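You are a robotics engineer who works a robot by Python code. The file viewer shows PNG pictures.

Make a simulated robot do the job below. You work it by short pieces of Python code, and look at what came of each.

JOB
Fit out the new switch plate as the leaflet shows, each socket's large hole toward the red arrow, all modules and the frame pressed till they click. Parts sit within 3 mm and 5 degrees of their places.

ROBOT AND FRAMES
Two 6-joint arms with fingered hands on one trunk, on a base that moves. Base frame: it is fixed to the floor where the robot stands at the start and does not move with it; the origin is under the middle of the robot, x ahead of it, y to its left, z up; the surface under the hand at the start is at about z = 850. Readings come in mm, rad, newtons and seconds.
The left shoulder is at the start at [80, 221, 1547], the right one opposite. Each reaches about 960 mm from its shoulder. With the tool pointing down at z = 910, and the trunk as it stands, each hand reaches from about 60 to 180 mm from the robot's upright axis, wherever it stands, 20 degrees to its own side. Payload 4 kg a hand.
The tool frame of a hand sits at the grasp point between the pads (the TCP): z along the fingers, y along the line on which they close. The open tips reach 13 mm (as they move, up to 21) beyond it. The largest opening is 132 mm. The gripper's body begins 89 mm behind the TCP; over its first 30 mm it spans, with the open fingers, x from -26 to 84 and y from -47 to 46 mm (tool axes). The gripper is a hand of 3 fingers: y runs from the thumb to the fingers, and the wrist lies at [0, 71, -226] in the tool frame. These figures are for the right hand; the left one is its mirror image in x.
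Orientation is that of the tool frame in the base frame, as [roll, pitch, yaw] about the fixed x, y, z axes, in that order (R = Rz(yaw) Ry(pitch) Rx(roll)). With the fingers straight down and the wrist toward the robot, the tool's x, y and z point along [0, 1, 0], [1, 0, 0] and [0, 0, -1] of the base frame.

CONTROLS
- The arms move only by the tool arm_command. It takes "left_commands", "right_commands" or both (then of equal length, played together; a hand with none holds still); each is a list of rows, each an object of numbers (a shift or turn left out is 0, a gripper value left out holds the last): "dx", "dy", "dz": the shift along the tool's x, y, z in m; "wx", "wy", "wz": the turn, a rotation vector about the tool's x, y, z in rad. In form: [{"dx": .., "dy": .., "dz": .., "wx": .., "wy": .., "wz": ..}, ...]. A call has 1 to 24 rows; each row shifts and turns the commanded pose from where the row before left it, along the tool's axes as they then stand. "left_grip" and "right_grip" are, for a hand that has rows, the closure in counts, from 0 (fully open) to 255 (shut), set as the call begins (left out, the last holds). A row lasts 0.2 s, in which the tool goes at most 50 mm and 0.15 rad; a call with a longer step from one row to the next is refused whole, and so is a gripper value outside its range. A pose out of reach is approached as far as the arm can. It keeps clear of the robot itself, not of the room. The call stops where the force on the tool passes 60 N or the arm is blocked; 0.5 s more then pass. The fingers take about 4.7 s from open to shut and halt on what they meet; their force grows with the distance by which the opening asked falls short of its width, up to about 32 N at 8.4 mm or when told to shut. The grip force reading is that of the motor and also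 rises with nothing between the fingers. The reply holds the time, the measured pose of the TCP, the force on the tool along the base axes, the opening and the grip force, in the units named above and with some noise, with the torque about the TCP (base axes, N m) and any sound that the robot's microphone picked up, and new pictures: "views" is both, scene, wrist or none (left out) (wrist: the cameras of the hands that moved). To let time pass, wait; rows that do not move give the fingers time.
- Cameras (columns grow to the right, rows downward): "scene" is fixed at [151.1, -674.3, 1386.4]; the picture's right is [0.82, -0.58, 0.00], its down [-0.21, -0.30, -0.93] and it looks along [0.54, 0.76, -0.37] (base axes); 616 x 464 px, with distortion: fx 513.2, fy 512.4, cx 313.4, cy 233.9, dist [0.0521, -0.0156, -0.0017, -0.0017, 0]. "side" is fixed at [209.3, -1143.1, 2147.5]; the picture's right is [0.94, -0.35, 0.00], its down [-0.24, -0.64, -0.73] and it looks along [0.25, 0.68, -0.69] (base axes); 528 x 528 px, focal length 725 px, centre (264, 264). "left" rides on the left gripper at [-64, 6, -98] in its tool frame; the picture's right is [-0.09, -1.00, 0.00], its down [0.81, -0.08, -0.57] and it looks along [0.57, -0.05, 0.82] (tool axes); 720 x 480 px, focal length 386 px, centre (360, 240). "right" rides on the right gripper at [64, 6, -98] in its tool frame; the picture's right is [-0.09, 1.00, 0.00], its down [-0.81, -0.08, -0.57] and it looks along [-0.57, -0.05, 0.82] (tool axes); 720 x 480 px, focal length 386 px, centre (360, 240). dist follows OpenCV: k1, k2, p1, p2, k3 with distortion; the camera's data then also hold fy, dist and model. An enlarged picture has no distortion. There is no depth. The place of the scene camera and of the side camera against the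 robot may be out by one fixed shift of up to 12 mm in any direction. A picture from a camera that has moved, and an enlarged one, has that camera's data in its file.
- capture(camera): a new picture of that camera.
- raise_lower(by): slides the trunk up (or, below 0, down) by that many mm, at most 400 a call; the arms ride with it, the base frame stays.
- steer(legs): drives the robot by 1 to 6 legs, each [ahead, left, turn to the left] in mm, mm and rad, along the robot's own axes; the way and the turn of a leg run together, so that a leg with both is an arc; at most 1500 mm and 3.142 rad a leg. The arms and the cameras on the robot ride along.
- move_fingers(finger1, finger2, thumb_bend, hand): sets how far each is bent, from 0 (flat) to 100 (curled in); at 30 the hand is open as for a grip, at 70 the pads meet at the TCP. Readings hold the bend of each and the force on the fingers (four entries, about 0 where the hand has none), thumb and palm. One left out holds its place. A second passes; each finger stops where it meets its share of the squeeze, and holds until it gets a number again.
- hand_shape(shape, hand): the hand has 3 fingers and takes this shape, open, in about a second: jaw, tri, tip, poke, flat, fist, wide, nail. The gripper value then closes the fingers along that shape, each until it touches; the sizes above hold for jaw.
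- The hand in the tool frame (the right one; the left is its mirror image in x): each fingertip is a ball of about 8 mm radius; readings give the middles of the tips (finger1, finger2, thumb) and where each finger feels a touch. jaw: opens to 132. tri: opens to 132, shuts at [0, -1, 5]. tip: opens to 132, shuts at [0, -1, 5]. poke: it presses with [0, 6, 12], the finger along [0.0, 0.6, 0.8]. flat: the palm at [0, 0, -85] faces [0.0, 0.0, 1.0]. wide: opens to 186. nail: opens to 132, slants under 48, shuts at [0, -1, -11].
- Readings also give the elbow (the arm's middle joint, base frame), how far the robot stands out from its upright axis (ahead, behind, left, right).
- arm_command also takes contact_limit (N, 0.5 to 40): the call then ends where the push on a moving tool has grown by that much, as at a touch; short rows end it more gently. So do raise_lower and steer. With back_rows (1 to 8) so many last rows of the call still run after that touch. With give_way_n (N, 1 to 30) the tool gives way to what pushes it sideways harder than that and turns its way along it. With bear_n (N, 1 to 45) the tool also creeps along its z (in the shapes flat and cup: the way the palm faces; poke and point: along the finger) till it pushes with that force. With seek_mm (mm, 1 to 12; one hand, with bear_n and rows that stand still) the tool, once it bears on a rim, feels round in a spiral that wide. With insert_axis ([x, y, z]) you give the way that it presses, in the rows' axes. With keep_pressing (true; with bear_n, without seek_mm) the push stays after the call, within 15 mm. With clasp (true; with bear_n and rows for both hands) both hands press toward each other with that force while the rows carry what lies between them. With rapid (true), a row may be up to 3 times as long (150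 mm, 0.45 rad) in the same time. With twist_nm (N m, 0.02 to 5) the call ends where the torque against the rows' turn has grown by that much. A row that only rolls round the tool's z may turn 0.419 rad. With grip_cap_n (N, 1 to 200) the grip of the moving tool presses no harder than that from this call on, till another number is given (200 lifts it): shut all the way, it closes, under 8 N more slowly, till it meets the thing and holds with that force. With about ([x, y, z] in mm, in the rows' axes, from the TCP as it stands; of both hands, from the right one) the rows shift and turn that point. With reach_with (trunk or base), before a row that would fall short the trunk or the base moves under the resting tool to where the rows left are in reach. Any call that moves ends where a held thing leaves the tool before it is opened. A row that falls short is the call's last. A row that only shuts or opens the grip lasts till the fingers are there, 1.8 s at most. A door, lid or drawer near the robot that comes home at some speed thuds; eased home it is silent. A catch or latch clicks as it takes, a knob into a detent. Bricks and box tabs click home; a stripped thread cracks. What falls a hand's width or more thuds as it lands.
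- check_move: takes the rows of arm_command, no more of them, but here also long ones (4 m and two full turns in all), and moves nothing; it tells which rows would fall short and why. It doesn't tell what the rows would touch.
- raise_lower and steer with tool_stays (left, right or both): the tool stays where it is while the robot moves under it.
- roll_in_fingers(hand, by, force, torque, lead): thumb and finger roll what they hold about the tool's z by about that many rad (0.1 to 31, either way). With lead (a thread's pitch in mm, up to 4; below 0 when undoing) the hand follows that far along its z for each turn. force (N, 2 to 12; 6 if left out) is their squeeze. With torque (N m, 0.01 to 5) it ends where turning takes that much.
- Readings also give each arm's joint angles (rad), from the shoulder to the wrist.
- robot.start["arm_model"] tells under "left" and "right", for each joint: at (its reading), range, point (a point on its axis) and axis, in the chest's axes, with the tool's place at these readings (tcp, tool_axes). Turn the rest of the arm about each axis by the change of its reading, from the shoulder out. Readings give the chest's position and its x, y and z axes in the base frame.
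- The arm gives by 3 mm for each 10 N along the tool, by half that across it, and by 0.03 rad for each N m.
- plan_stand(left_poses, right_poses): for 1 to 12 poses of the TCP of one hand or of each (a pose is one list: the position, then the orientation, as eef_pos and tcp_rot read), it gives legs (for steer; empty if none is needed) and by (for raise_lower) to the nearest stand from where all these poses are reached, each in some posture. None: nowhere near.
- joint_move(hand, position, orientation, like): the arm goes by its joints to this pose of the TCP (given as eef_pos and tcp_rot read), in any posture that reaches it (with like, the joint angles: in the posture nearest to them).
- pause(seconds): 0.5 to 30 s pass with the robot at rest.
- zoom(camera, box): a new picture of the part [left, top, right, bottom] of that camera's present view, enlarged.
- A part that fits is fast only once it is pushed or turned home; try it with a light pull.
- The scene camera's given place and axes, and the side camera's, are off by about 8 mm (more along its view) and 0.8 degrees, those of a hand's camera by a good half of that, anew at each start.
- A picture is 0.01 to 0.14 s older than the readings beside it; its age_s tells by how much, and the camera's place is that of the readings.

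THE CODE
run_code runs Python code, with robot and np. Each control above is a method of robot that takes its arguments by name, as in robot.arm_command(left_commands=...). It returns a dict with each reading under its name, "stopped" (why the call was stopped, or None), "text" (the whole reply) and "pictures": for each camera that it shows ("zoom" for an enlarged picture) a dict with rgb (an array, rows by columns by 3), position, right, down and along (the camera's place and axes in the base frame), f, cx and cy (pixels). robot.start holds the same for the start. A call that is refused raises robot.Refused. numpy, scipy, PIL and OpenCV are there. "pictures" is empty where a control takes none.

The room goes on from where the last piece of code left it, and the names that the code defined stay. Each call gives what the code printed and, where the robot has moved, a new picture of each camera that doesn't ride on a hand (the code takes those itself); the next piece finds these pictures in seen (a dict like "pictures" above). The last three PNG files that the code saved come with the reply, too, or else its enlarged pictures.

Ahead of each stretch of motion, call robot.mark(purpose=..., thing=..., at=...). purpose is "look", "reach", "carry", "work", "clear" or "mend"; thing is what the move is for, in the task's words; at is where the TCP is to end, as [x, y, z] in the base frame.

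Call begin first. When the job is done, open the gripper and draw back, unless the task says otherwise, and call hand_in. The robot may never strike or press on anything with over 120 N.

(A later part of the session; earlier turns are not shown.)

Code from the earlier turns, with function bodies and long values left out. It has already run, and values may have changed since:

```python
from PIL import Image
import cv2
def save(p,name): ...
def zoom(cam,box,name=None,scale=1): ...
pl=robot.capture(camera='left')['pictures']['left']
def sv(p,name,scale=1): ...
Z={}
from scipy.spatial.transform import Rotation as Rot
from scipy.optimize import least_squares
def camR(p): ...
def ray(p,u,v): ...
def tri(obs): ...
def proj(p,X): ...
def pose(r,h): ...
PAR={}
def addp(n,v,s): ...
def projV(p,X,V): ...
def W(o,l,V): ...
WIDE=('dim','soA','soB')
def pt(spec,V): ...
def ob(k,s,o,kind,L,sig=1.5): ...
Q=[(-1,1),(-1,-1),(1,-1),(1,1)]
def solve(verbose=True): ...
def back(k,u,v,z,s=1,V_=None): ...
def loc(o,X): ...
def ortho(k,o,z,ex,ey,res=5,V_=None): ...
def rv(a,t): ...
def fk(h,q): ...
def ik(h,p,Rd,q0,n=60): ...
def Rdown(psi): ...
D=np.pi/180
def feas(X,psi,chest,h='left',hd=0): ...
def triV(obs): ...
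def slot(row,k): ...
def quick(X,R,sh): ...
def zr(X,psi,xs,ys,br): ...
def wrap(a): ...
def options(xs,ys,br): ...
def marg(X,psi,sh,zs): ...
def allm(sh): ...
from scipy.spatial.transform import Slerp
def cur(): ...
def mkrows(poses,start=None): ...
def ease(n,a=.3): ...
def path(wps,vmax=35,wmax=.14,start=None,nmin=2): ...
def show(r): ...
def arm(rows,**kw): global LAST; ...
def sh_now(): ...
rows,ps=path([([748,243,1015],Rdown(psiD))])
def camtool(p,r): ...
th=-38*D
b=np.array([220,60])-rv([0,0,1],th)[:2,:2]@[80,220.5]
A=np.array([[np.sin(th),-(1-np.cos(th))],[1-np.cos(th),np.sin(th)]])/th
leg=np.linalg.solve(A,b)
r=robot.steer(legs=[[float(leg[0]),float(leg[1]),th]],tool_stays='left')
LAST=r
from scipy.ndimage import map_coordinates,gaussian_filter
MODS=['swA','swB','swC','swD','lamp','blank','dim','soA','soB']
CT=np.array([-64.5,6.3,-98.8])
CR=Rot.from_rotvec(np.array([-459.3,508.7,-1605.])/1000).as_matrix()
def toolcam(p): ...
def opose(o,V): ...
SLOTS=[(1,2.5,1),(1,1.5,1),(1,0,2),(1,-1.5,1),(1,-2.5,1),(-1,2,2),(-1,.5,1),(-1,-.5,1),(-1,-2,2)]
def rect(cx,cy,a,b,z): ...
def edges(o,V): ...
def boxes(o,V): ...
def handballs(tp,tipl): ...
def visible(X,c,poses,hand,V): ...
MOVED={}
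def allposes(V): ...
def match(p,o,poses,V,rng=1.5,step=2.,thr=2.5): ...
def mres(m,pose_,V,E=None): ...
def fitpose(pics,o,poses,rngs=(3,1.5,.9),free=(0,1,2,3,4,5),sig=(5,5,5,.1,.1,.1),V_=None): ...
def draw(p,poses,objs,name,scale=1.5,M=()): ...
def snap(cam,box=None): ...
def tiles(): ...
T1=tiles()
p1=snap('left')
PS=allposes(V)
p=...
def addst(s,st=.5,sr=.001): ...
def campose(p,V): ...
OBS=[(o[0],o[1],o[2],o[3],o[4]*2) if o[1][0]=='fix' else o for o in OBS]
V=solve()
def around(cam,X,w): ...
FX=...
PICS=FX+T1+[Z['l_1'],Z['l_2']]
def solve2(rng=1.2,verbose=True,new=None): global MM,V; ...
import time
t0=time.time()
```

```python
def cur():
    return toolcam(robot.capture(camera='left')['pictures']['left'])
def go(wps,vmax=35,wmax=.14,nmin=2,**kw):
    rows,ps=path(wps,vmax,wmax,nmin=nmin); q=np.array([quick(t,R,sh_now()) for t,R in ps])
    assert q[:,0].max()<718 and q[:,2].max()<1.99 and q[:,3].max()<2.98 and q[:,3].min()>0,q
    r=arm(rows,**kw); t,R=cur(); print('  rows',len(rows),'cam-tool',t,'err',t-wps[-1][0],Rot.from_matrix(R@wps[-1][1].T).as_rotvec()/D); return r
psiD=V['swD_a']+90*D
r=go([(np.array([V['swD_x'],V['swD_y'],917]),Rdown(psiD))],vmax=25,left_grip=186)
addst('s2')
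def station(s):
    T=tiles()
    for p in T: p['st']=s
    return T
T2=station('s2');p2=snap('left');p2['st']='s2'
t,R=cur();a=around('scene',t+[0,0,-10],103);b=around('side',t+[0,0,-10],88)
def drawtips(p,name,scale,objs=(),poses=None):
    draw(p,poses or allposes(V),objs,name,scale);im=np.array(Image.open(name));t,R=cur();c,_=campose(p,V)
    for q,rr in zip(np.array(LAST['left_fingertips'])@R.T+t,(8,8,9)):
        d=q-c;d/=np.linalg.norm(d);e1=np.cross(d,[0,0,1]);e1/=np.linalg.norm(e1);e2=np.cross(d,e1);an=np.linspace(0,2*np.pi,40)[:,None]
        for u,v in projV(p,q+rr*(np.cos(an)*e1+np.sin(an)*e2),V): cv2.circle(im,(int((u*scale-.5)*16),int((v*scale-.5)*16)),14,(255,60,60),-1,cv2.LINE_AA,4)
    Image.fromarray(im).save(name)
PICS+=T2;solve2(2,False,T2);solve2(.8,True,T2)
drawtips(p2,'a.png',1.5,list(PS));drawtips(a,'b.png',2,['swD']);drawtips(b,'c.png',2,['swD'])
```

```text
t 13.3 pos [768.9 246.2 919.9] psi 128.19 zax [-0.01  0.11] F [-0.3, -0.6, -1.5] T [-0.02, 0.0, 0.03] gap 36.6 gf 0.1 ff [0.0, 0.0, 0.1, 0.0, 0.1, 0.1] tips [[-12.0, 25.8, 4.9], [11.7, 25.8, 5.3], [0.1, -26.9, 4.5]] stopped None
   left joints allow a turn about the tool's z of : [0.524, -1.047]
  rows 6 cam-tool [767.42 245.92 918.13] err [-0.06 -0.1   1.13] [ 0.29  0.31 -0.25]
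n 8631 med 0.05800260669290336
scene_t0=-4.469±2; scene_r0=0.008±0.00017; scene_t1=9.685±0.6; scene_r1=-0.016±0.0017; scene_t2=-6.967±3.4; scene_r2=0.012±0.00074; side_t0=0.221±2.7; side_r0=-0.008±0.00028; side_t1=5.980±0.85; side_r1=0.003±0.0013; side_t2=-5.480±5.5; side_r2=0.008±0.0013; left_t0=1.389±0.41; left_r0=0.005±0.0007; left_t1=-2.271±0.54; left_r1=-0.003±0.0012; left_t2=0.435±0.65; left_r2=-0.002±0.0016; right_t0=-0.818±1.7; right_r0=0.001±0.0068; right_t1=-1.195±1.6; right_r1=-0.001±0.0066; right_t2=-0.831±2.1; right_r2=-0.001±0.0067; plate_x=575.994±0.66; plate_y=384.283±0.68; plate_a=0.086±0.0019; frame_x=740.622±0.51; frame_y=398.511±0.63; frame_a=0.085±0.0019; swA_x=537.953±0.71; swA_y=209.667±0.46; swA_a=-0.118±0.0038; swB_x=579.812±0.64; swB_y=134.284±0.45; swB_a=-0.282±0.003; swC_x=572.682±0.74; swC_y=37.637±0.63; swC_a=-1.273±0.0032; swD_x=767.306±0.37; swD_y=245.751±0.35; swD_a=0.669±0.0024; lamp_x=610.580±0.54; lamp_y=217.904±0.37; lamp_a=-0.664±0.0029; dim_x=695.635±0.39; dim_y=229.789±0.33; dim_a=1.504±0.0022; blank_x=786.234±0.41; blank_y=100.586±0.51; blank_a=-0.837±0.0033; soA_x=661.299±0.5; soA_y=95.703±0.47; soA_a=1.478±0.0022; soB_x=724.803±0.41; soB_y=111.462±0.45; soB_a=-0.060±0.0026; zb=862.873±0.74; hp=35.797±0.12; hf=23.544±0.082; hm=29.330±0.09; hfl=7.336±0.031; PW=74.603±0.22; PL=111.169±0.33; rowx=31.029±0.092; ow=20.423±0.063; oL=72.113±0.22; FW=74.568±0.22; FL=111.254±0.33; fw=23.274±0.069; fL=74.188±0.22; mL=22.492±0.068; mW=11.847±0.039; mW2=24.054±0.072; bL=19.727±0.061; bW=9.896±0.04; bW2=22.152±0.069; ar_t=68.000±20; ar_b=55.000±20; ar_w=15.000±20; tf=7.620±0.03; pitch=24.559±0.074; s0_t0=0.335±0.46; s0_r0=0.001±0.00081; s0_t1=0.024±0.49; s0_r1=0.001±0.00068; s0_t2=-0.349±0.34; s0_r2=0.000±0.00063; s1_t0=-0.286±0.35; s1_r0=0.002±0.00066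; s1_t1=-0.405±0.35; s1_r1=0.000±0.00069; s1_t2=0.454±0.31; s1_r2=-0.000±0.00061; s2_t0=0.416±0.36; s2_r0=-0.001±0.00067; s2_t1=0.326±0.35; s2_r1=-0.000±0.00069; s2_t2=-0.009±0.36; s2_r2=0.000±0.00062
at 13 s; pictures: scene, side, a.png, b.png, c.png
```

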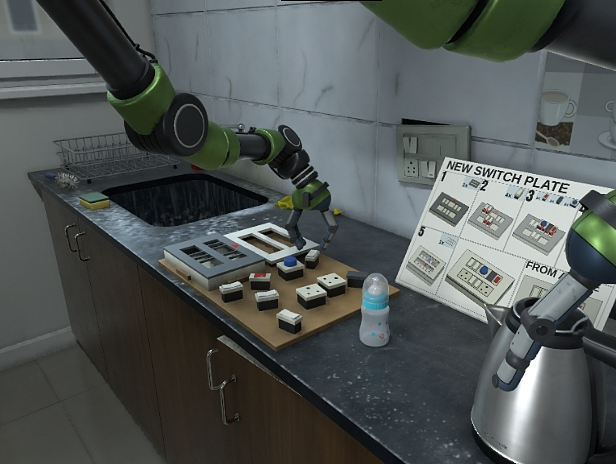

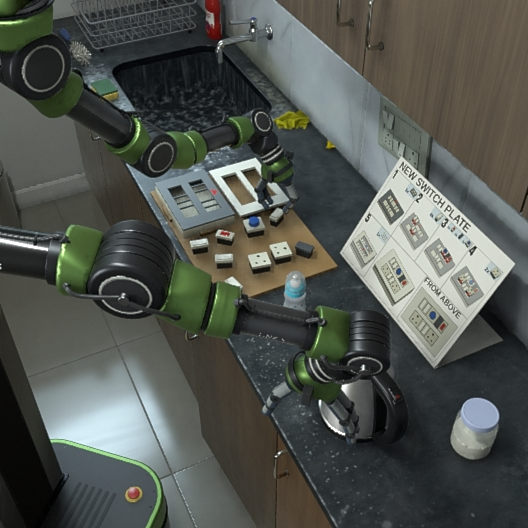

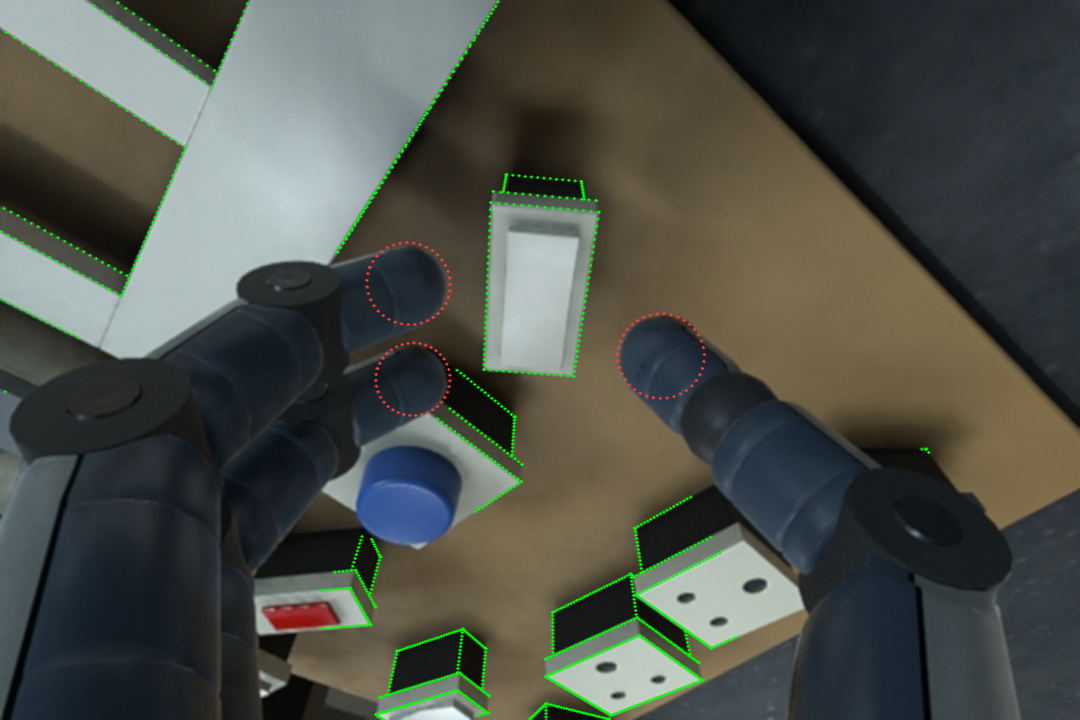

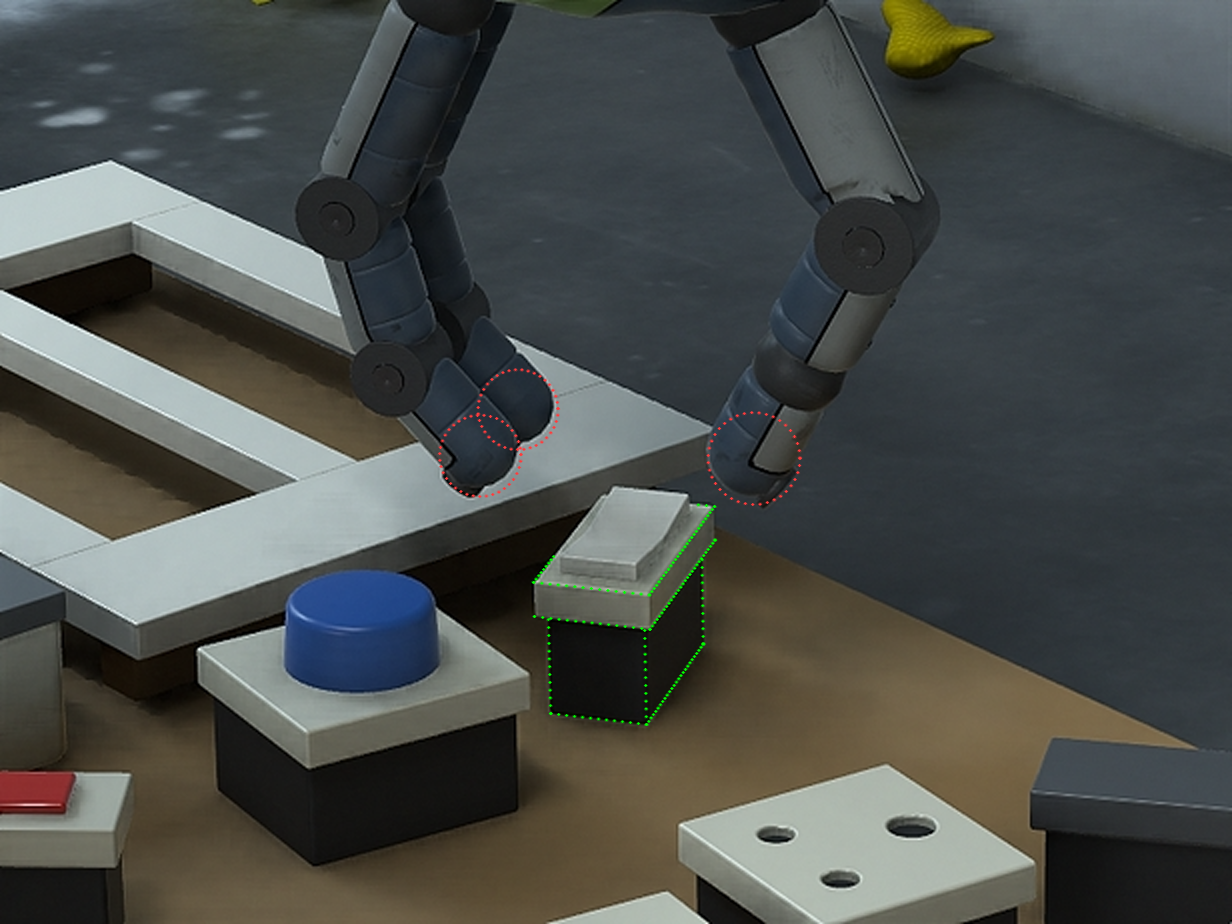

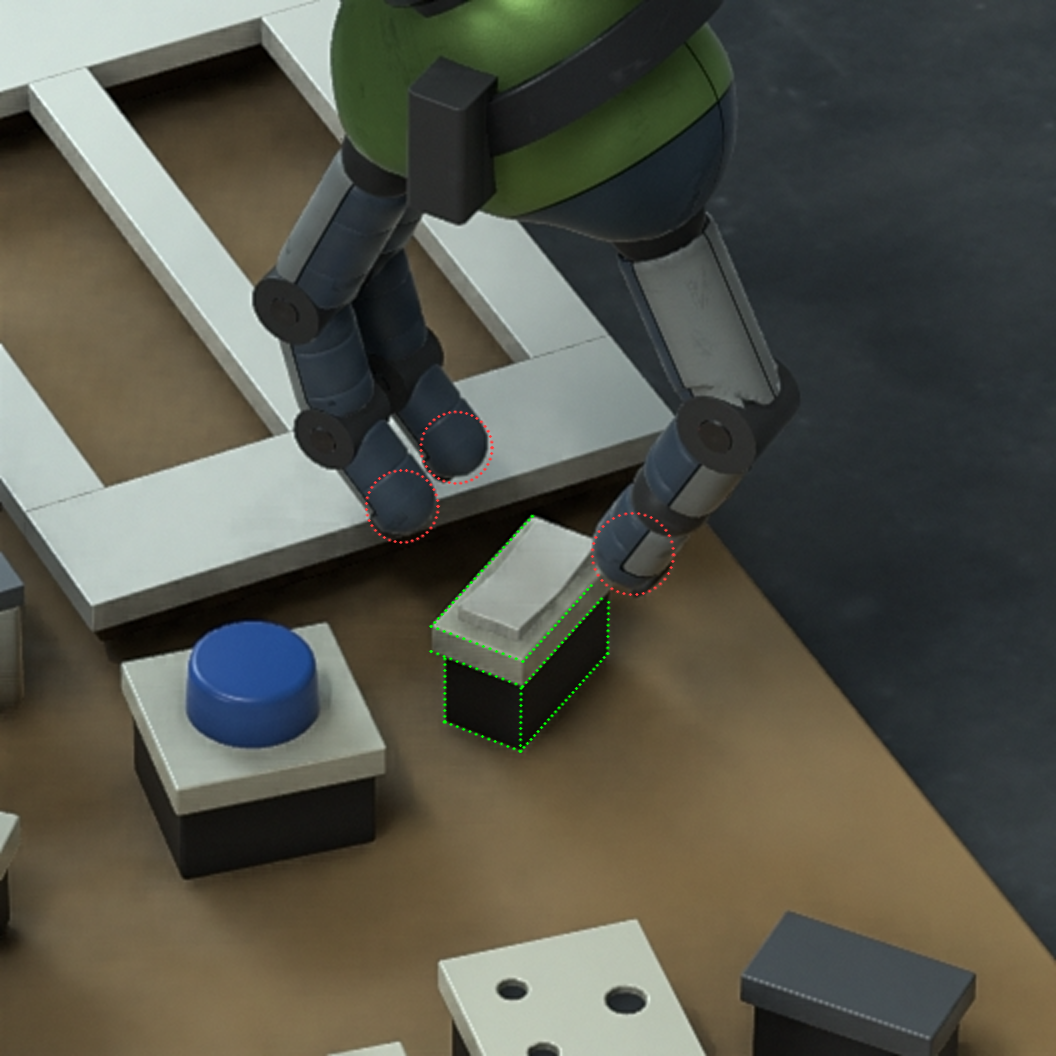

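```python
print(cur()[0])
R=Rdown(V['swD_a']+90*D)
r=go([(np.array([V['swD_x'],V['swD_y'],892.7])-.3*R[:,1],R)],vmax=12)
r=arm([{}],left_grip=255,grip_cap_n=18); print(r['text'][-700:])
def look(o,guess=None,fixed=True,rngs=(2.5,1.3,.8),st=None):
    PS=allposes(V)
    if guess is not None: PS[o]=guess
    c=PS[o][0]+[0,0,15]
    h=snap('left',[210,110,510,310]);h['st']=st;L=[h]
    if fixed: L+=[around('scene',c,103),around('side',c,88)]
    PS[o],info,M=fitpose(L,o,PS,rngs=rngs);t,R=cur();top=PS[o][0]+PS[o][1]@[0,0,V['hm']]
    print(o,info,[len(m['I']) for m in M],'top',top,'rpy',Rot.from_matrix(PS[o][1]).as_euler('xyz')/D,'top in tool',R.T@(top-t))
    return PS,L
PS,L=look('swD');drawtips(L[0],'a.png',1.5,['swD'],PS);drawtips(L[1],'b.png',1.5,['swD'],PS)
```

```text
[767.42 245.92 918.13]
t 14.4 pos [768.1 244.6 894.5] psi 128.71 zax [ 0.14 -0.08] F [0.7, -0.6, 0.4] T [-0.02, 0.01, -0.01] gap 36.6 gf 0.1 ff [0.0, 0.0, 0.0, 0.1, 0.0, 0.0] tips [[-12.0, 25.8, 4.9], [11.7, 25.8, 5.3], [0.1, -26.9, 4.5]] stopped None
   left joints allow a turn about the tool's z of : [0.349, -1.047]
  rows 4 cam-tool [767.74 245.36 890.52] err [ 0.24 -0.15 -2.18] [-0.05  0.1   0.35]
t 16.0 pos [768.  244.6 894.4] psi 128.71 zax [ 0.14 -0.08] F [-0.3, 0.6, 0.3] T [0.03, -0.02, 0.03] gap 18.7 gf 18.1 ff [9.4, 9.4, 0.0, 0.0, 18.9, 0.0] tips [[-12.5, 18.3, 5.5], [11.2, 19.0, 5.8], [0.9, -16.6, 3.5]] stopped None
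   left_mean force : [-0.04, -0.04, 0.1]
   left_touch : [[-11.4, 13.5, 5.4], [12.5, 12.7, 4.0], [0.5, -10.0, 3.3]]
   right_mean force : [0.11, 0.1, 0.05]
   left joints allow a turn about the tool's z of : [0.349, -1.047]
.11, 0.1, 0.05]
right_torque: [0.0, 0.0, -0.01]
right_finger_gap: 131.7
right_grip_force: 0.0
right_shape: jaw
right_bend: [30.0, 30.0, 30.0]
right_finger forces: [0.0, 0.1, 0.0, 0.1, 0.1, 0.1]
right_fingertips: [[12.2, 74.0, 5.3], [-11.6, 73.9, 5.1], [-0.3, -74.6, 3.6]]
right_joint angles: [-0.244, 1.276, 0.0, 0.03, 0.171, -1.988, 0.258]
right_elbow: [282.3, -438.9, 1475.3]
left joints allow a turn about the tool's z of: [0.349, -1.047]
trunk travel left (down, up): [-799.0, 41.0]
robot x, y, heading: [20.0, -64.5, -0.676]
stands out: [815.0, 290.0, 798.0, 305.0]
chest position: [25.4, -64.4, 1546.6]
chest axes: [[0.7823, -0.6229, -0.0031], [0.6229, 0.7823, -0.0019], [0.0036, -0.0004, 1.0]]
swD {'d': array([-0.1 ,  1.55,  0.04, -2.79, -1.93,  1.02]), 'n': 223, 'med': 0.11} [67, 69, 87] top [767.05 247.51 892.23] rpy [-3.39  0.24 39.36] top in tool [-0.85  2.03 -1.74]
at 16 s; pictures: scene, side, a.png, b.png
```

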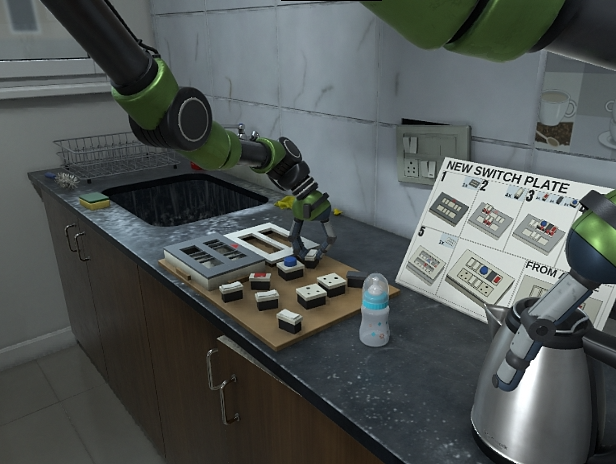

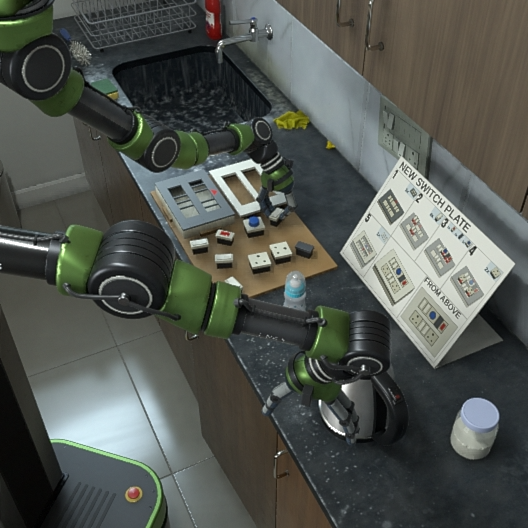

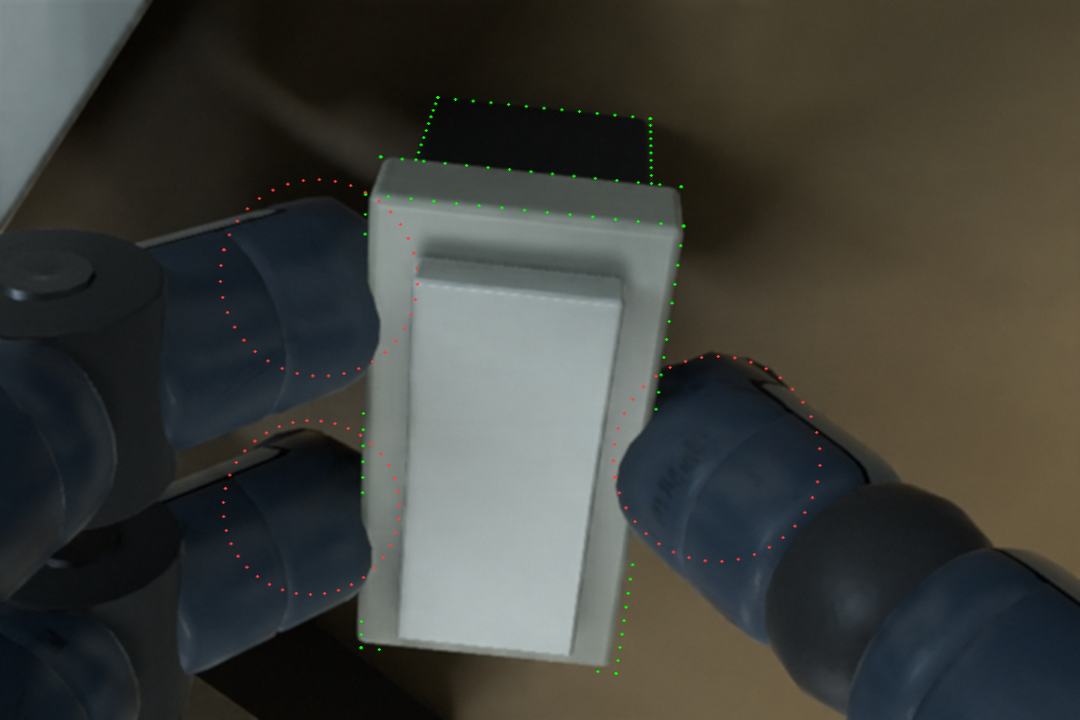

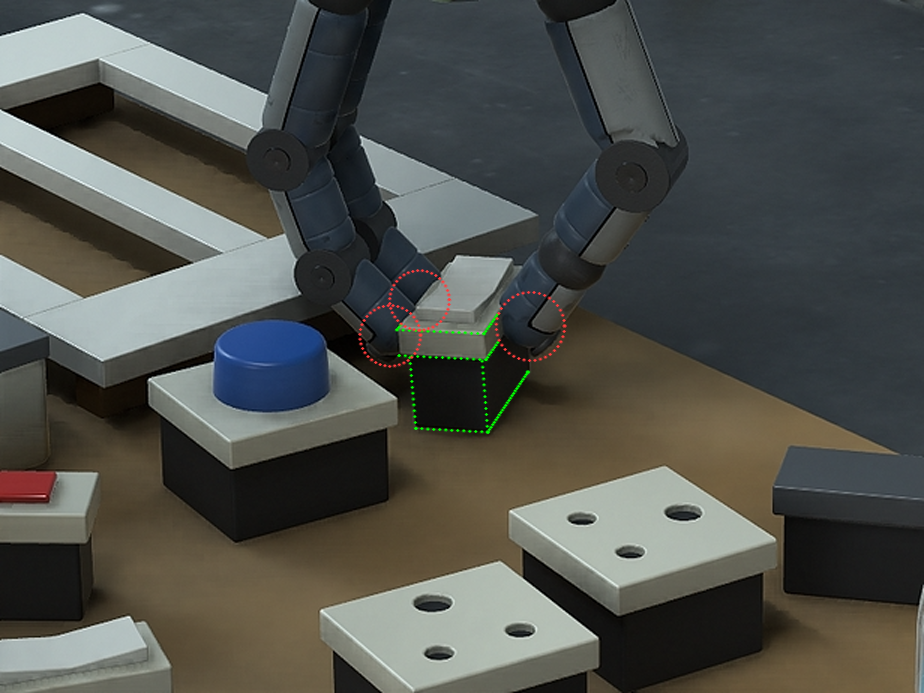

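```python
NST=[2]
def localize(T,objs,rngs=(3,1.5,.8),x0=None):
    s=T[0]['st'];nm=[f'{s}_t{i}' for i in range(3)]+[f'{s}_r{i}' for i in range(3)];PS=allposes(V);y=np.zeros(6) if x0 is None else np.array(x0,float);y0=y.copy()
    V.update(zip(nm,y))
    for rg in rngs:
        M=[m for p in T for o in objs for m in [match(p,o,PS,V,rg,2.5)] if m];E={o:edges(o,V) for o in objs}
        def f(y):
            V.update(zip(nm,y));return np.r_[np.concatenate([mres(m,PS[m['o']],V,E[m['o']]) for m in M])/.25,(y-y0)/[2,2,2,.003,.003,.003]]
        res=least_squares(f,y,loss='cauchy',f_scale=max(1,rg),x_scale=[1,1,1,.005,.005,.005]);y=res.x;f(y)
    print('loc',s,y[:3],y[3:]*1000,len(res.fun),np.median(np.abs(res.fun))*.25);return y
addst('s3',1.5,.002);T3=station('s3');MOVED['swD']=PS['swD']
y=localize(T3,['frame','dim','soA','soB','lamp','plate','blank'],x0=[0,0,1.5,0,0,0])
print(cur()[0]+y[:3],LAST['left_eef_pos'])
print('s2',np.array([767.42,245.92,918.13])+[V[f's2_t{i}'] for i in range(3)],[768.9,246.2,919.9])
print('s1',toolcam(p1)[0]+[V[f's1_t{i}'] for i in range(3)],[747.8,235.9,1015.0])
print('s0',toolcam(pl)[0]+[V[f's0_t{i}'] for i in range(3)],robot.start['left_eef_pos'])
p3=snap('left');p3['st']='s3';draw(p3,allposes(V),list(PS),'a.png')
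```

```text
loc s3 [ 0.23 -0.83  2.23] [-0.45 -1.54 -0.36] 222 0.0919299041312442
[767.89 244.57 892.73] [768.0, 244.6, 894.4]
s2 [767.84 246.25 918.12] [768.9, 246.2, 919.9]
s1 [ 747.5   235.02 1015.71] [747.8, 235.9, 1015.0]
s0 [ 728.3   221.17 1029.67] [728.5, 222.5, 1030.9]
at 16 s; pictures: a.png
```

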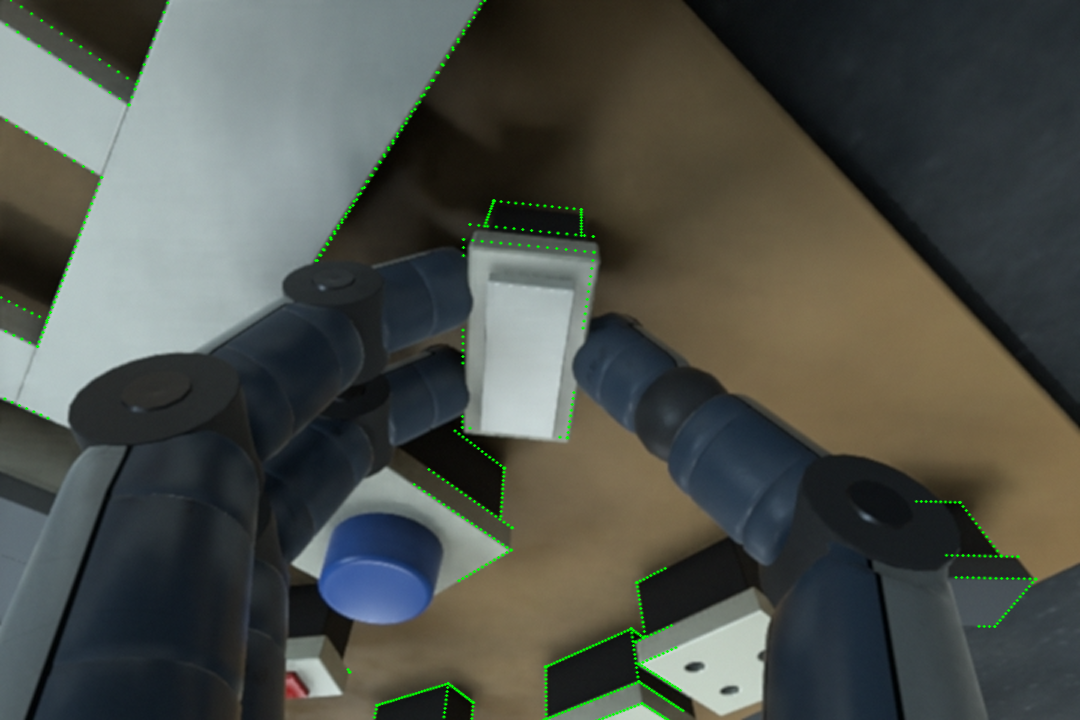

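```python
def cur(): return pose(LAST,'left')
def rebase(p,t,R,tipl):
    Rc=R@CR;p['position']=t+R@CT;p['right'],p['down'],p['along']=Rc.T;p['R']=Rc;p['hand']=handballs((t,R),tipl)
for p in (Z['l_0'],Z['l_1'],Z['l_2']): rebase(p,*pose(robot.start,'left'),robot.start['left_fingertips'])
for p in T1+[p1]: rebase(p,np.array([747.8,235.9,1015.0]),Rot.from_euler('xyz',[3.141,-0.008,-2.484]).as_matrix(),[[-12,29,5],[12,29,5],[0,-30,4]])
for p in T2+[p2]: rebase(p,np.array([768.9,246.2,919.9]),Rot.from_rotvec([.11*D,.01*D,0]).as_matrix()@Rdown(128.19*D),[[-12,26,5],[12,26,5],[0,-27,4]])
for p in T3+[p3]: rebase(p,*cur(),LAST['left_fingertips'])
def snap(cam,box=None):
    p=dict(robot.capture(camera=cam)['pictures'][cam] if box is None else robot.zoom(camera=cam,box=[int(b) for b in box])['pictures']['zoom']);p['cam']=cam
    if cam=='left': rebase(p,*cur(),LAST['left_fingertips'])
    else: p['hand']=handballs(cur(),LAST['left_fingertips'])
    return p
for s in('s0','s1','s2','s3'): addst(s,.4,.0015)
addst('s0',.8,.002)
solve2(1,False,[]); PICS+=T3; solve2(1.5,False,T3); solve2(.8)
PS,L=look('swD',st='s3');MOVED['swD']=PS['swD'];drawtips(L[0],'a.png',1.5,['swD'],PS);drawtips(L[1],'b.png',1.5,['swD'],PS)
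```

```text
n 8247 med 0.056705606408045894
scene_t0=-1.824±2.3; scene_r0=0.008±0.00018; scene_t1=9.145±0.6; scene_r1=-0.018±0.0021; scene_t2=3.183±3.1; scene_r2=0.011±0.00086; side_t0=4.380±3.2; side_r0=-0.008±0.00029; side_t1=4.181±0.84; side_r1=0.001±0.0016; side_t2=9.880±5; side_r2=0.006±0.0016; left_t0=1.490±0.52; left_r0=0.004±0.00086; left_t1=-3.102±0.64; left_r1=-0.004±0.0015; left_t2=1.823±0.58; left_r2=-0.005±0.002; right_t0=-0.818±1.7; right_r0=0.001±0.0068; right_t1=-1.195±1.6; right_r1=-0.001±0.0066; right_t2=-0.831±2.1; right_r2=-0.001±0.0067; plate_x=577.728±0.74; plate_y=383.202±0.71; plate_a=0.088±0.0023; frame_x=741.028±0.64; frame_y=397.737±0.66; frame_a=0.088±0.0023; swA_x=540.407±0.71; swA_y=209.874±0.56; swA_a=-0.115±0.004; swB_x=582.107±0.65; swB_y=135.202±0.52; swB_a=-0.279±0.0032; swC_x=575.262±0.75; swC_y=39.299±0.66; swC_a=-1.271±0.0035; swD_x=760.000±2e+02; swD_y=240.000±2e+02; swD_a=0.500±2; lamp_x=612.445±0.57; lamp_y=218.224±0.46; lamp_a=-0.662±0.0032; dim_x=696.796±0.46; dim_y=230.233±0.42; dim_a=1.506±0.0025; blank_x=786.993±0.48; blank_y=102.281±0.56; blank_a=-0.834±0.0035; soA_x=663.058±0.54; soA_y=97.118±0.52; soA_a=1.481±0.0026; soB_x=726.020±0.47; soB_y=112.906±0.5; soB_a=-0.057±0.0029; zb=863.743±0.75; hp=35.517±0.11; hf=23.356±0.078; hm=29.110±0.084; hfl=7.287±0.03; PW=74.020±0.2; PL=110.285±0.3; rowx=30.785±0.085; ow=20.263±0.059; oL=71.541±0.2; FW=73.982±0.2; FL=110.371±0.3; fw=23.091±0.064; fL=73.606±0.2; mL=22.315±0.063; mW=11.787±0.04; mW2=23.864±0.067; bL=19.576±0.057; bW=9.749±0.045; bW2=21.964±0.065; ar_t=68.000±20; ar_b=55.000±20; ar_w=15.000±20; tf=7.564±0.029; pitch=24.364±0.068; s0_t0=0.491±0.68; s0_r0=-0.000±0.0012; s0_t1=-0.294±0.77; s0_r1=0.004±0.00094; s0_t2=-0.847±0.39; s0_r2=-0.001±0.0009; s1_t0=0.097±0.25; s1_r0=0.001±0.00088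; s1_t1=-0.448±0.25; s1_r1=-0.001±0.00088; s1_t2=1.102±0.29; s1_r2=0.001±0.00083; s2_t0=-0.465±0.24; s2_r0=0.001±0.00089; s2_t1=0.152±0.25; s2_r1=0.002±0.00088; s2_t2=-0.582±0.25; s2_r2=-0.000±0.00085; s3_t0=0.336±0.25; s3_r0=-0.001±0.00094; s3_t1=0.254±0.26; s3_r1=-0.000±0.00089; s3_t2=-0.305±0.28; s3_r2=-0.000±0.00088
swD {'d': array([ 0.31, -0.48,  1.63,  0.58, -0.34, -0.96]), 'n': 217, 'med': 0.086} [69, 66, 82] top [767.35 246.98 893.65] rpy [-3.15 -0.38 38.4 ] top in tool [-0.98  2.27  0.75]
at 16 s; pictures: a.png, b.png
```

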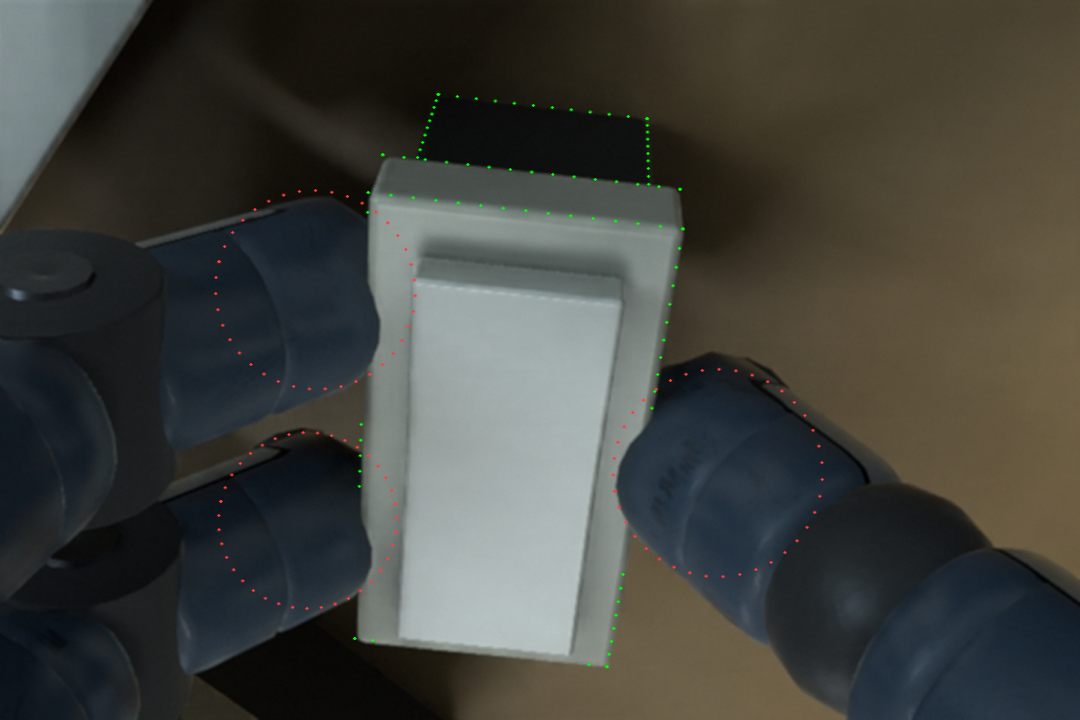

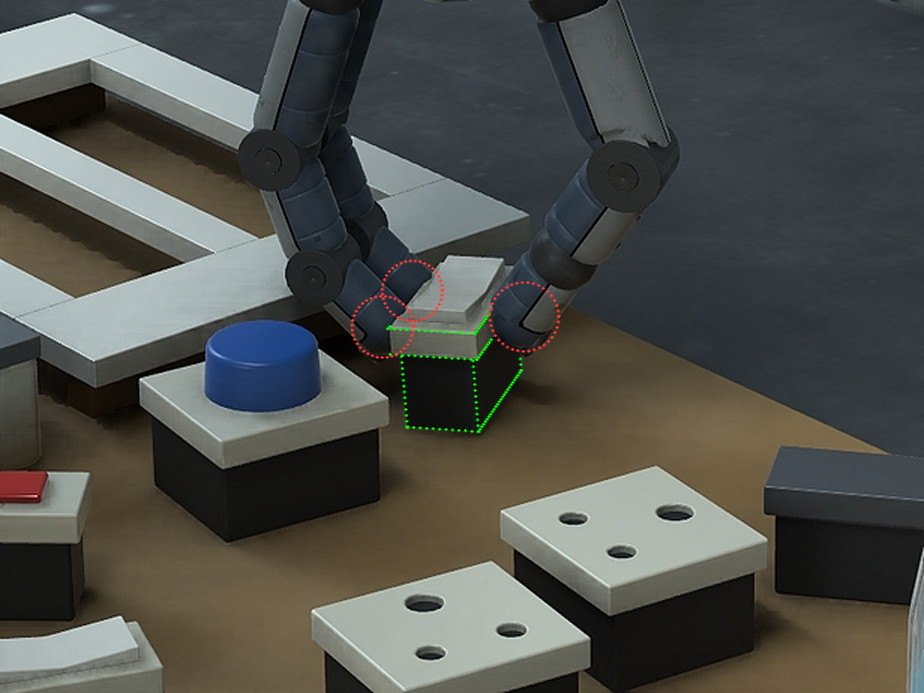

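```python
# priors of the stations: mean of the two readings
for s,d in (('s0',np.array([727.97,221.15,1030.02])-robot.start['left_eef_pos']),('s1',np.array([747.79,235.42,1015.26])-[747.8,235.9,1015.]),('s2',np.array([767.42,245.92,918.13])-[768.9,246.2,919.9]),('s3',np.array([767.7,245.4,890.5])-[768,244.6,894.4])):
    for i in range(3): PAR[f'{s}_t{i}'][1:]=[d[i]*.45,.7];PAR[f'{s}_r{i}'][2]=.002
Z['a2']=a;Z['b2']=b;Z['p2']=p2
R2=p2['R']@CR.T;t2=p2['position']-R2@CT;tp=np.array([[-12,26.1,5],[12,26.1,5],[0,-27.1,4]])@R2.T+t2
TIPO=[(k,tp[i],np.array(uv)/s,2.5/s) for k,s,Ls in (('a2',2,[(515,405),(478,453),(754,459)]),('b2',2,[(454,444),(401,503),(634,553)]),('p2',1.5,[(406,283),(410,379),(662,355)])) for i,uv in enumerate(Ls)]
OBS=[o for o in OBS if not(o[1][0]=='fix' and o[0]=='l_0')]
def solve2(rng=1.2,verbose=True,new=None):
    global V,MM
    PSs=allposes(V)
    if new is None: MM=[m for p in PICS for o in PSs if o not in MOVED for m in [match(p,o,PSs,V,rng,3)] if m]
    else: MM=[m for m in MM if not any(m['p'] is p for p in new)]+[m for p in new for o in PSs if o not in MOVED for m in [match(p,o,PSs,V,rng,3)] if m]
    names=list(PAR); x0=np.array([PAR[n][0] for n in names]); mu=np.array([PAR[n][1] for n in names]); sg=np.array([PAR[n][2] for n in names])
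    FO=[o for o in OBS if o[1][0]=='fix']
    def f(x):
        V=dict(zip(names,x));E={o:edges(o,V) for o in PSs};P_={o:opose(o,V) for o in PSs}
        r=[mres(m,P_[m['o']],V,E[m['o']])/.3 for m in MM]
        r+=[(projV(Z[o[0]],o[1][1],V)[0]-o[2:4])/o[4] for o in FO]
        dR=Rot.from_rotvec([V[f's2_r{i}'] for i in range(3)]).as_matrix();c=p2['position']
        r+=[(projV(Z[k],c+[V[f's2_t{i}'] for i in range(3)]+dR@(X-c),V)[0]-uv)/s for k,X,uv,s in TIPO]
        r=np.concatenate(r);r=np.sign(r)*np.sqrt(2*(np.sqrt(1+r*r)-1))
        return np.r_[r,(x-mu)/sg]
    res=least_squares(f,x0,x_scale=np.minimum(sg,5),max_nfev=12)
    sd_=np.sqrt(np.diag(np.linalg.inv(res.jac.T@res.jac)))
    for n,v in zip(names,res.x): PAR[n][0]=v
    V={**V,**dict(zip(names,res.x))}
    if verbose: print('n',len(res.fun),'med',np.median(np.abs(res.fun))*.3);print('; '.join(f'{n}={v:.3f}±{s:.2g}' for n,v,s in zip(names,res.x,sd_) if n[:4] in('left','plat') or n in('zb','mL','pitch') or (n[0]=='s' and n[1].isdigit() and '_t' in n)))
solve2(.8,True,[])
def stpose(s,r=None):
    t,R=pose(r or LAST,'left');c=t+R@CT+[V[f'{s}_t{i}'] for i in range(3)];R=Rot.from_rotvec([V[f'{s}_r{i}'] for i in range(3)]).as_matrix()@R;return c-R@CT,R
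EST=[stpose('s3')]
def cur(): return EST[0]
def snap(cam,box=None):
    p=dict(robot.capture(camera=cam)['pictures'][cam] if box is None else robot.zoom(camera=cam,box=[int(b) for b in box])['pictures']['zoom']);p['cam']=cam
    if cam=='left': rebase(p,*pose(LAST,'left'),LAST['left_fingertips']);p['st']=ST[0]
    p['hand']=handballs(cur(),LAST['left_fingertips'])
    return p
ST=['s3']
def setst():
    NST[0]+=1;s=ST[0]=f's{NST[0]}';t,R=pose(LAST,'left');te,Re=cur()
    y=np.r_[te+Re@CT-t-R@CT,Rot.from_matrix(Re@R.T).as_rotvec()]
    V.update(zip([f'{s}_t{i}' for i in range(3)]+[f'{s}_r{i}' for i in range(3)],y));return y
NST[0]=3
def arm(rows,**kw):
    global LAST
    t,R=cur();t0,R0=pose(LAST,'left');off=t-t0
    for w in rows:
        t=t+R@np.array([w.get(k,0) for k in('dx','dy','dz')])*1000;R=R@Rot.from_rotvec([w.get(k,0) for k in('wx','wy','wz')]).as_matrix()
    while rows:
        r=robot.arm_command(left_commands=rows[:24],**kw); rows=rows[24:]; LAST=r
        if r['stopped']: break
    tm,Rm=pose(r,'left');dw=Rot.from_matrix(Rm@R.T).as_rotvec()
    show(r);print('   reading - reckoned',tm-t,dw/D)
    if r['stopped'] or 'bear_n' in kw or np.linalg.norm(tm-t)>4: EST[0]=(tm,Rm)
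    else: EST[0]=(t+.15*(tm-t),Rot.from_rotvec(.3*dw).as_matrix()@R)
    setst();return r
def show(r):
    t,R=pose(r,'left'); psi=np.arctan2(R[1,1],R[0,1])
    print('t',r['time_s'],'pos',t,'psi %.2f'%(psi/D%360),'zax',np.round(R[:2,2]/D,2),'F',r['left_ft_force'],'T',r['left_torque'],'gap',r['left_finger_gap'],'gf',r['left_grip_force'],'ff',r['left_finger forces'],'tips',r['left_fingertips'],'stopped',r['stopped'])
    for k in r:
        if k not in robot.start and 'allow' not in k and 'right' not in k: print('  ',k,':',r[k])
def go(wps,vmax=35,wmax=.14,nmin=2,**kw):
    rows,ps=path(wps,vmax,wmax,nmin=nmin); q=np.array([quick(t,R,sh_now()) for t,R in ps])
    assert q[:,0].max()<718 and q[:,2].max()<1.995 and q[:,3].max()<2.98 and q[:,3].min()>0,q
    print('rows',len(rows));return arm(rows,**kw)
PS,L=look('swD',st='s3');MOVED['swD']=PS['swD']
def ingrip(P): t,R=cur();return R.T@(P[0]-t),R.T@P[1]
def held(G): t,R=cur();return t+R@G[0],R@G[1]
def toolfor(G,X,Rm): R=Rm@G[1].T;return X-R@G[0],R
G=ingrip(PS['swD']);Rp=rv([0,0,1],V['plate_a'])
tt,Rt=toolfor(G,slot(1,1.5)+[0,0,5],Rp);print(tt,Rt[:,2],quick(tt,Rt,sh_now()),quick(tt-[0,0,22],Rt,sh_now()))
t,R=cur()
robot.mark(purpose='carry',thing='switch module',at=list(map(float,tt-[0,0,20])))
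def mid(Ra,Rb,f): return Slerp([0,1],Rot.from_matrix([Ra,Rb]))(f).as_matrix()
def carry(tt,Rt,zc,**kw):
    t,R=cur();d=tt-t;d[2]=0
    return go([(np.r_[t[:2],t[2]+32],R),(np.r_[(t+.15*d)[:2],zc],mid(R,Rt,.12)),(np.r_[(t+.85*d)[:2],zc],mid(R,Rt,.88)),(tt,Rt)],**kw)
r=carry(tt,Rt,950)
```

```text
n 8259 med 0.05712621548479608
left_t0=1.737±0.27; left_r0=0.004±0.001; left_t1=-2.612±0.29; left_r1=-0.003±0.0016; left_t2=0.735±0.4; left_r2=-0.004±0.0019; plate_x=576.213±0.67; plate_y=383.945±0.69; plate_a=0.088±0.0022; zb=863.015±0.48; mL=22.463±0.063; pitch=24.528±0.069; s0_t0=0.407±0.42; s0_t1=-0.884±0.48; s0_t2=-0.837±0.39; s1_t0=-0.350±0.36; s1_t1=-0.516±0.37; s1_t2=0.925±0.36; s2_t0=-0.778±0.36; s2_t1=0.244±0.38; s2_t2=-1.522±0.36; s3_t0=0.011±0.37; s3_t1=0.392±0.38; s3_t2=-1.431±0.39
swD {'d': array([-0.31, -0.24, -0.75, -0.08,  0.04,  0.07]), 'n': 226, 'med': 0.094} [71, 67, 88] top [767.03 246.75 893.09] rpy [-3.19 -0.3  38.47] top in tool [-0.38  1.98 -0.1 ]
[603.64 421.5  932.87] [-0.01  0.05 -1.  ] (np.float64(679.3385999736737), np.float64(-0.46805681935719573), np.float64(1.786806153272353), np.float64(0.8260490935410695)) (np.float64(691.8237701765386), np.float64(-0.4611705028280417), np.float64(1.710387089061315), np.float64(0.7871474219385244))
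rows 10
t 18.5 pos [602.1 421.8 932.9] psi 95.32 zax [-0.02  2.74] F [0.5, -0.4, 0.0] T [0.01, -0.03, 0.04] gap 18.6 gf 17.8 ff [9.4, 9.4, 0.0, 0.0, 18.8, 0.1] tips [[-12.5, 18.3, 5.5], [11.2, 19.0, 5.8], [0.9, -16.6, 3.5]] stopped None
   left_touch : [[-10.7, 12.5, 5.7], [11.9, 12.5, 4.9], [0.3, -9.8, 3.5]]
   reading - reckoned [-1.54  0.3   0.03] [-0.27 -0.51  0.03]
at 18 s; pictures: scene, side, 085_zoom.png, 086_zoom.png, 087_zoom.png
```

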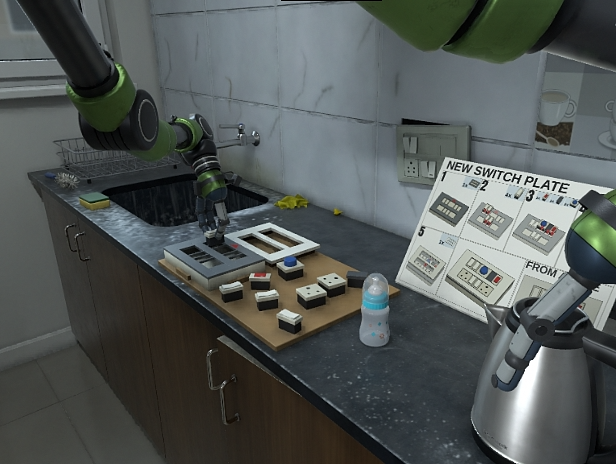

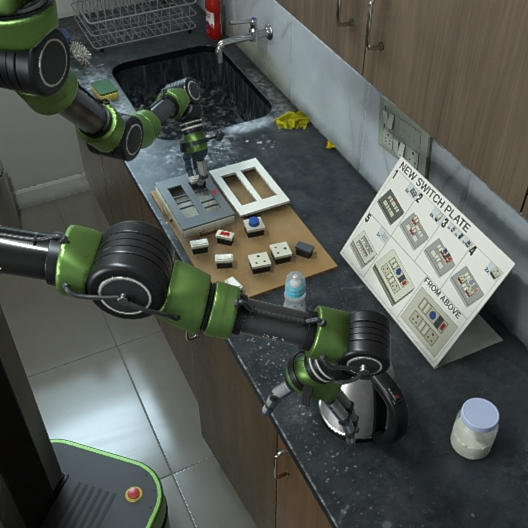

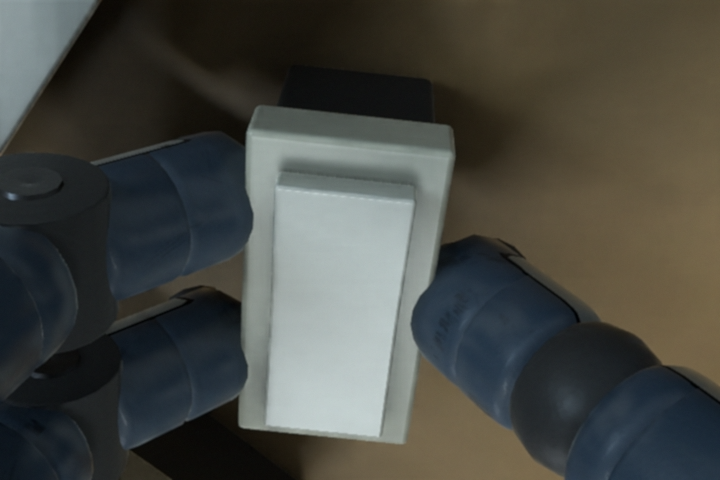

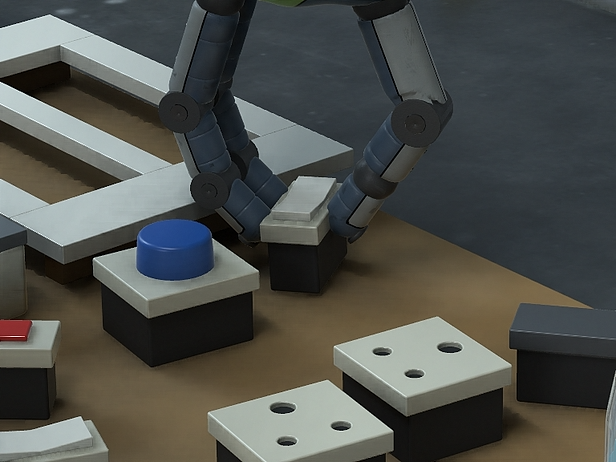

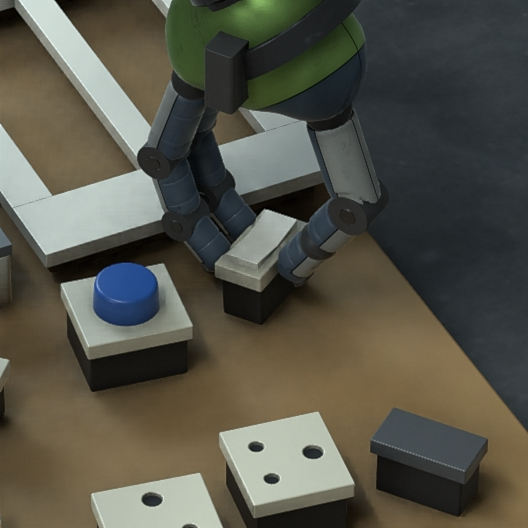

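```python
def locate(objs=None,keep=False,rngs=(3,1.5,.8)):
    s=ST[0];T=tiles();nm=[f'{s}_t{i}' for i in range(3)]+[f'{s}_r{i}' for i in range(3)];t0=cur()[0]
    y=localize(T,objs or [o for o in allposes(V) if o not in MOVED],rngs=rngs,x0=[V[n] for n in nm])
    if keep:
        for n,v in zip(nm,y): PAR[n]=[v,0,.8 if '_t' in n else .002]
        PICS.extend(T);solve2(.8,True,T)
    EST[0]=stpose(s);print('   tool',cur()[0],'moved est',cur()[0]-t0)
def offs(o,sl,P):
    Rp=rv([0,0,1],V['plate_a']);e=Rot.from_matrix(Rp.T@P[1]).as_euler('xyz')/D;d=Rp.T@(P[0]-slot(*sl));print('   ',o,'bottom vs opening',d,'rpy',e);return d,e
MOVED['swD']=held(G);locate(keep=True)
PS,L=look('swD',held(G),st=ST[0]);MOVED['swD']=PS['swD'];offs('swD',(1,1.5),PS['swD'])
def sheet(L,PS,objs,name='a.png'):
    ims=[]
    for p in L:
        draw(p,PS,objs,'t.jpg',720/p['rgb'].shape[0]);im=np.array(Image.open('t.jpg'));w=im.shape[1];ims.append(im[:,w//2-300:w//2+300])
    Image.fromarray(np.hstack(ims)).save(name)
sheet(L,PS,['swD','plate'])
```

```text
loc s4 [-0.55 -0.26  0.37] [ 2.83 -0.95  0.03] 409 0.062342884162873154
n 8607 med 0.05662118248564144
left_t0=1.826±0.24; left_r0=0.004±0.00093; left_t1=-2.572±0.28; left_r1=-0.004±0.0013; left_t2=0.772±0.34; left_r2=-0.004±0.0017; plate_x=576.407±0.53; plate_y=383.957±0.52; plate_a=0.087±0.0018; zb=863.026±0.43; mL=22.457±0.05; pitch=24.522±0.054; s0_t0=0.490±0.39; s0_t1=-0.890±0.46; s0_t2=-0.831±0.36; s1_t0=-0.283±0.33; s1_t1=-0.474±0.35; s1_t2=0.854±0.33; s2_t0=-0.690±0.33; s2_t1=0.235±0.36; s2_t2=-1.555±0.32; s3_t0=0.093±0.34; s3_t1=0.385±0.37; s3_t2=-1.458±0.35; s4_t0=-0.332±0.52; s4_t1=-0.080±0.55; s4_t2=0.200±0.32
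   tool [601.83 421.86 933.05] moved est [-1.58  0.31  0.18]
swD {'d': array([-0.1 , -0.13, -0.06,  0.66,  0.32, -0.17]), 'n': 250, 'med': 0.079} [77, 77, 96] top [601.95 423.67 933.18] rpy [ 0.47 -0.26  4.91] top in tool [-0.29  1.8  -0.04]
    swD bottom vs opening [-1.95  0.6   5.17] rpy [ 0.47 -0.26 -0.09]
at 18 s; pictures: a.png
```

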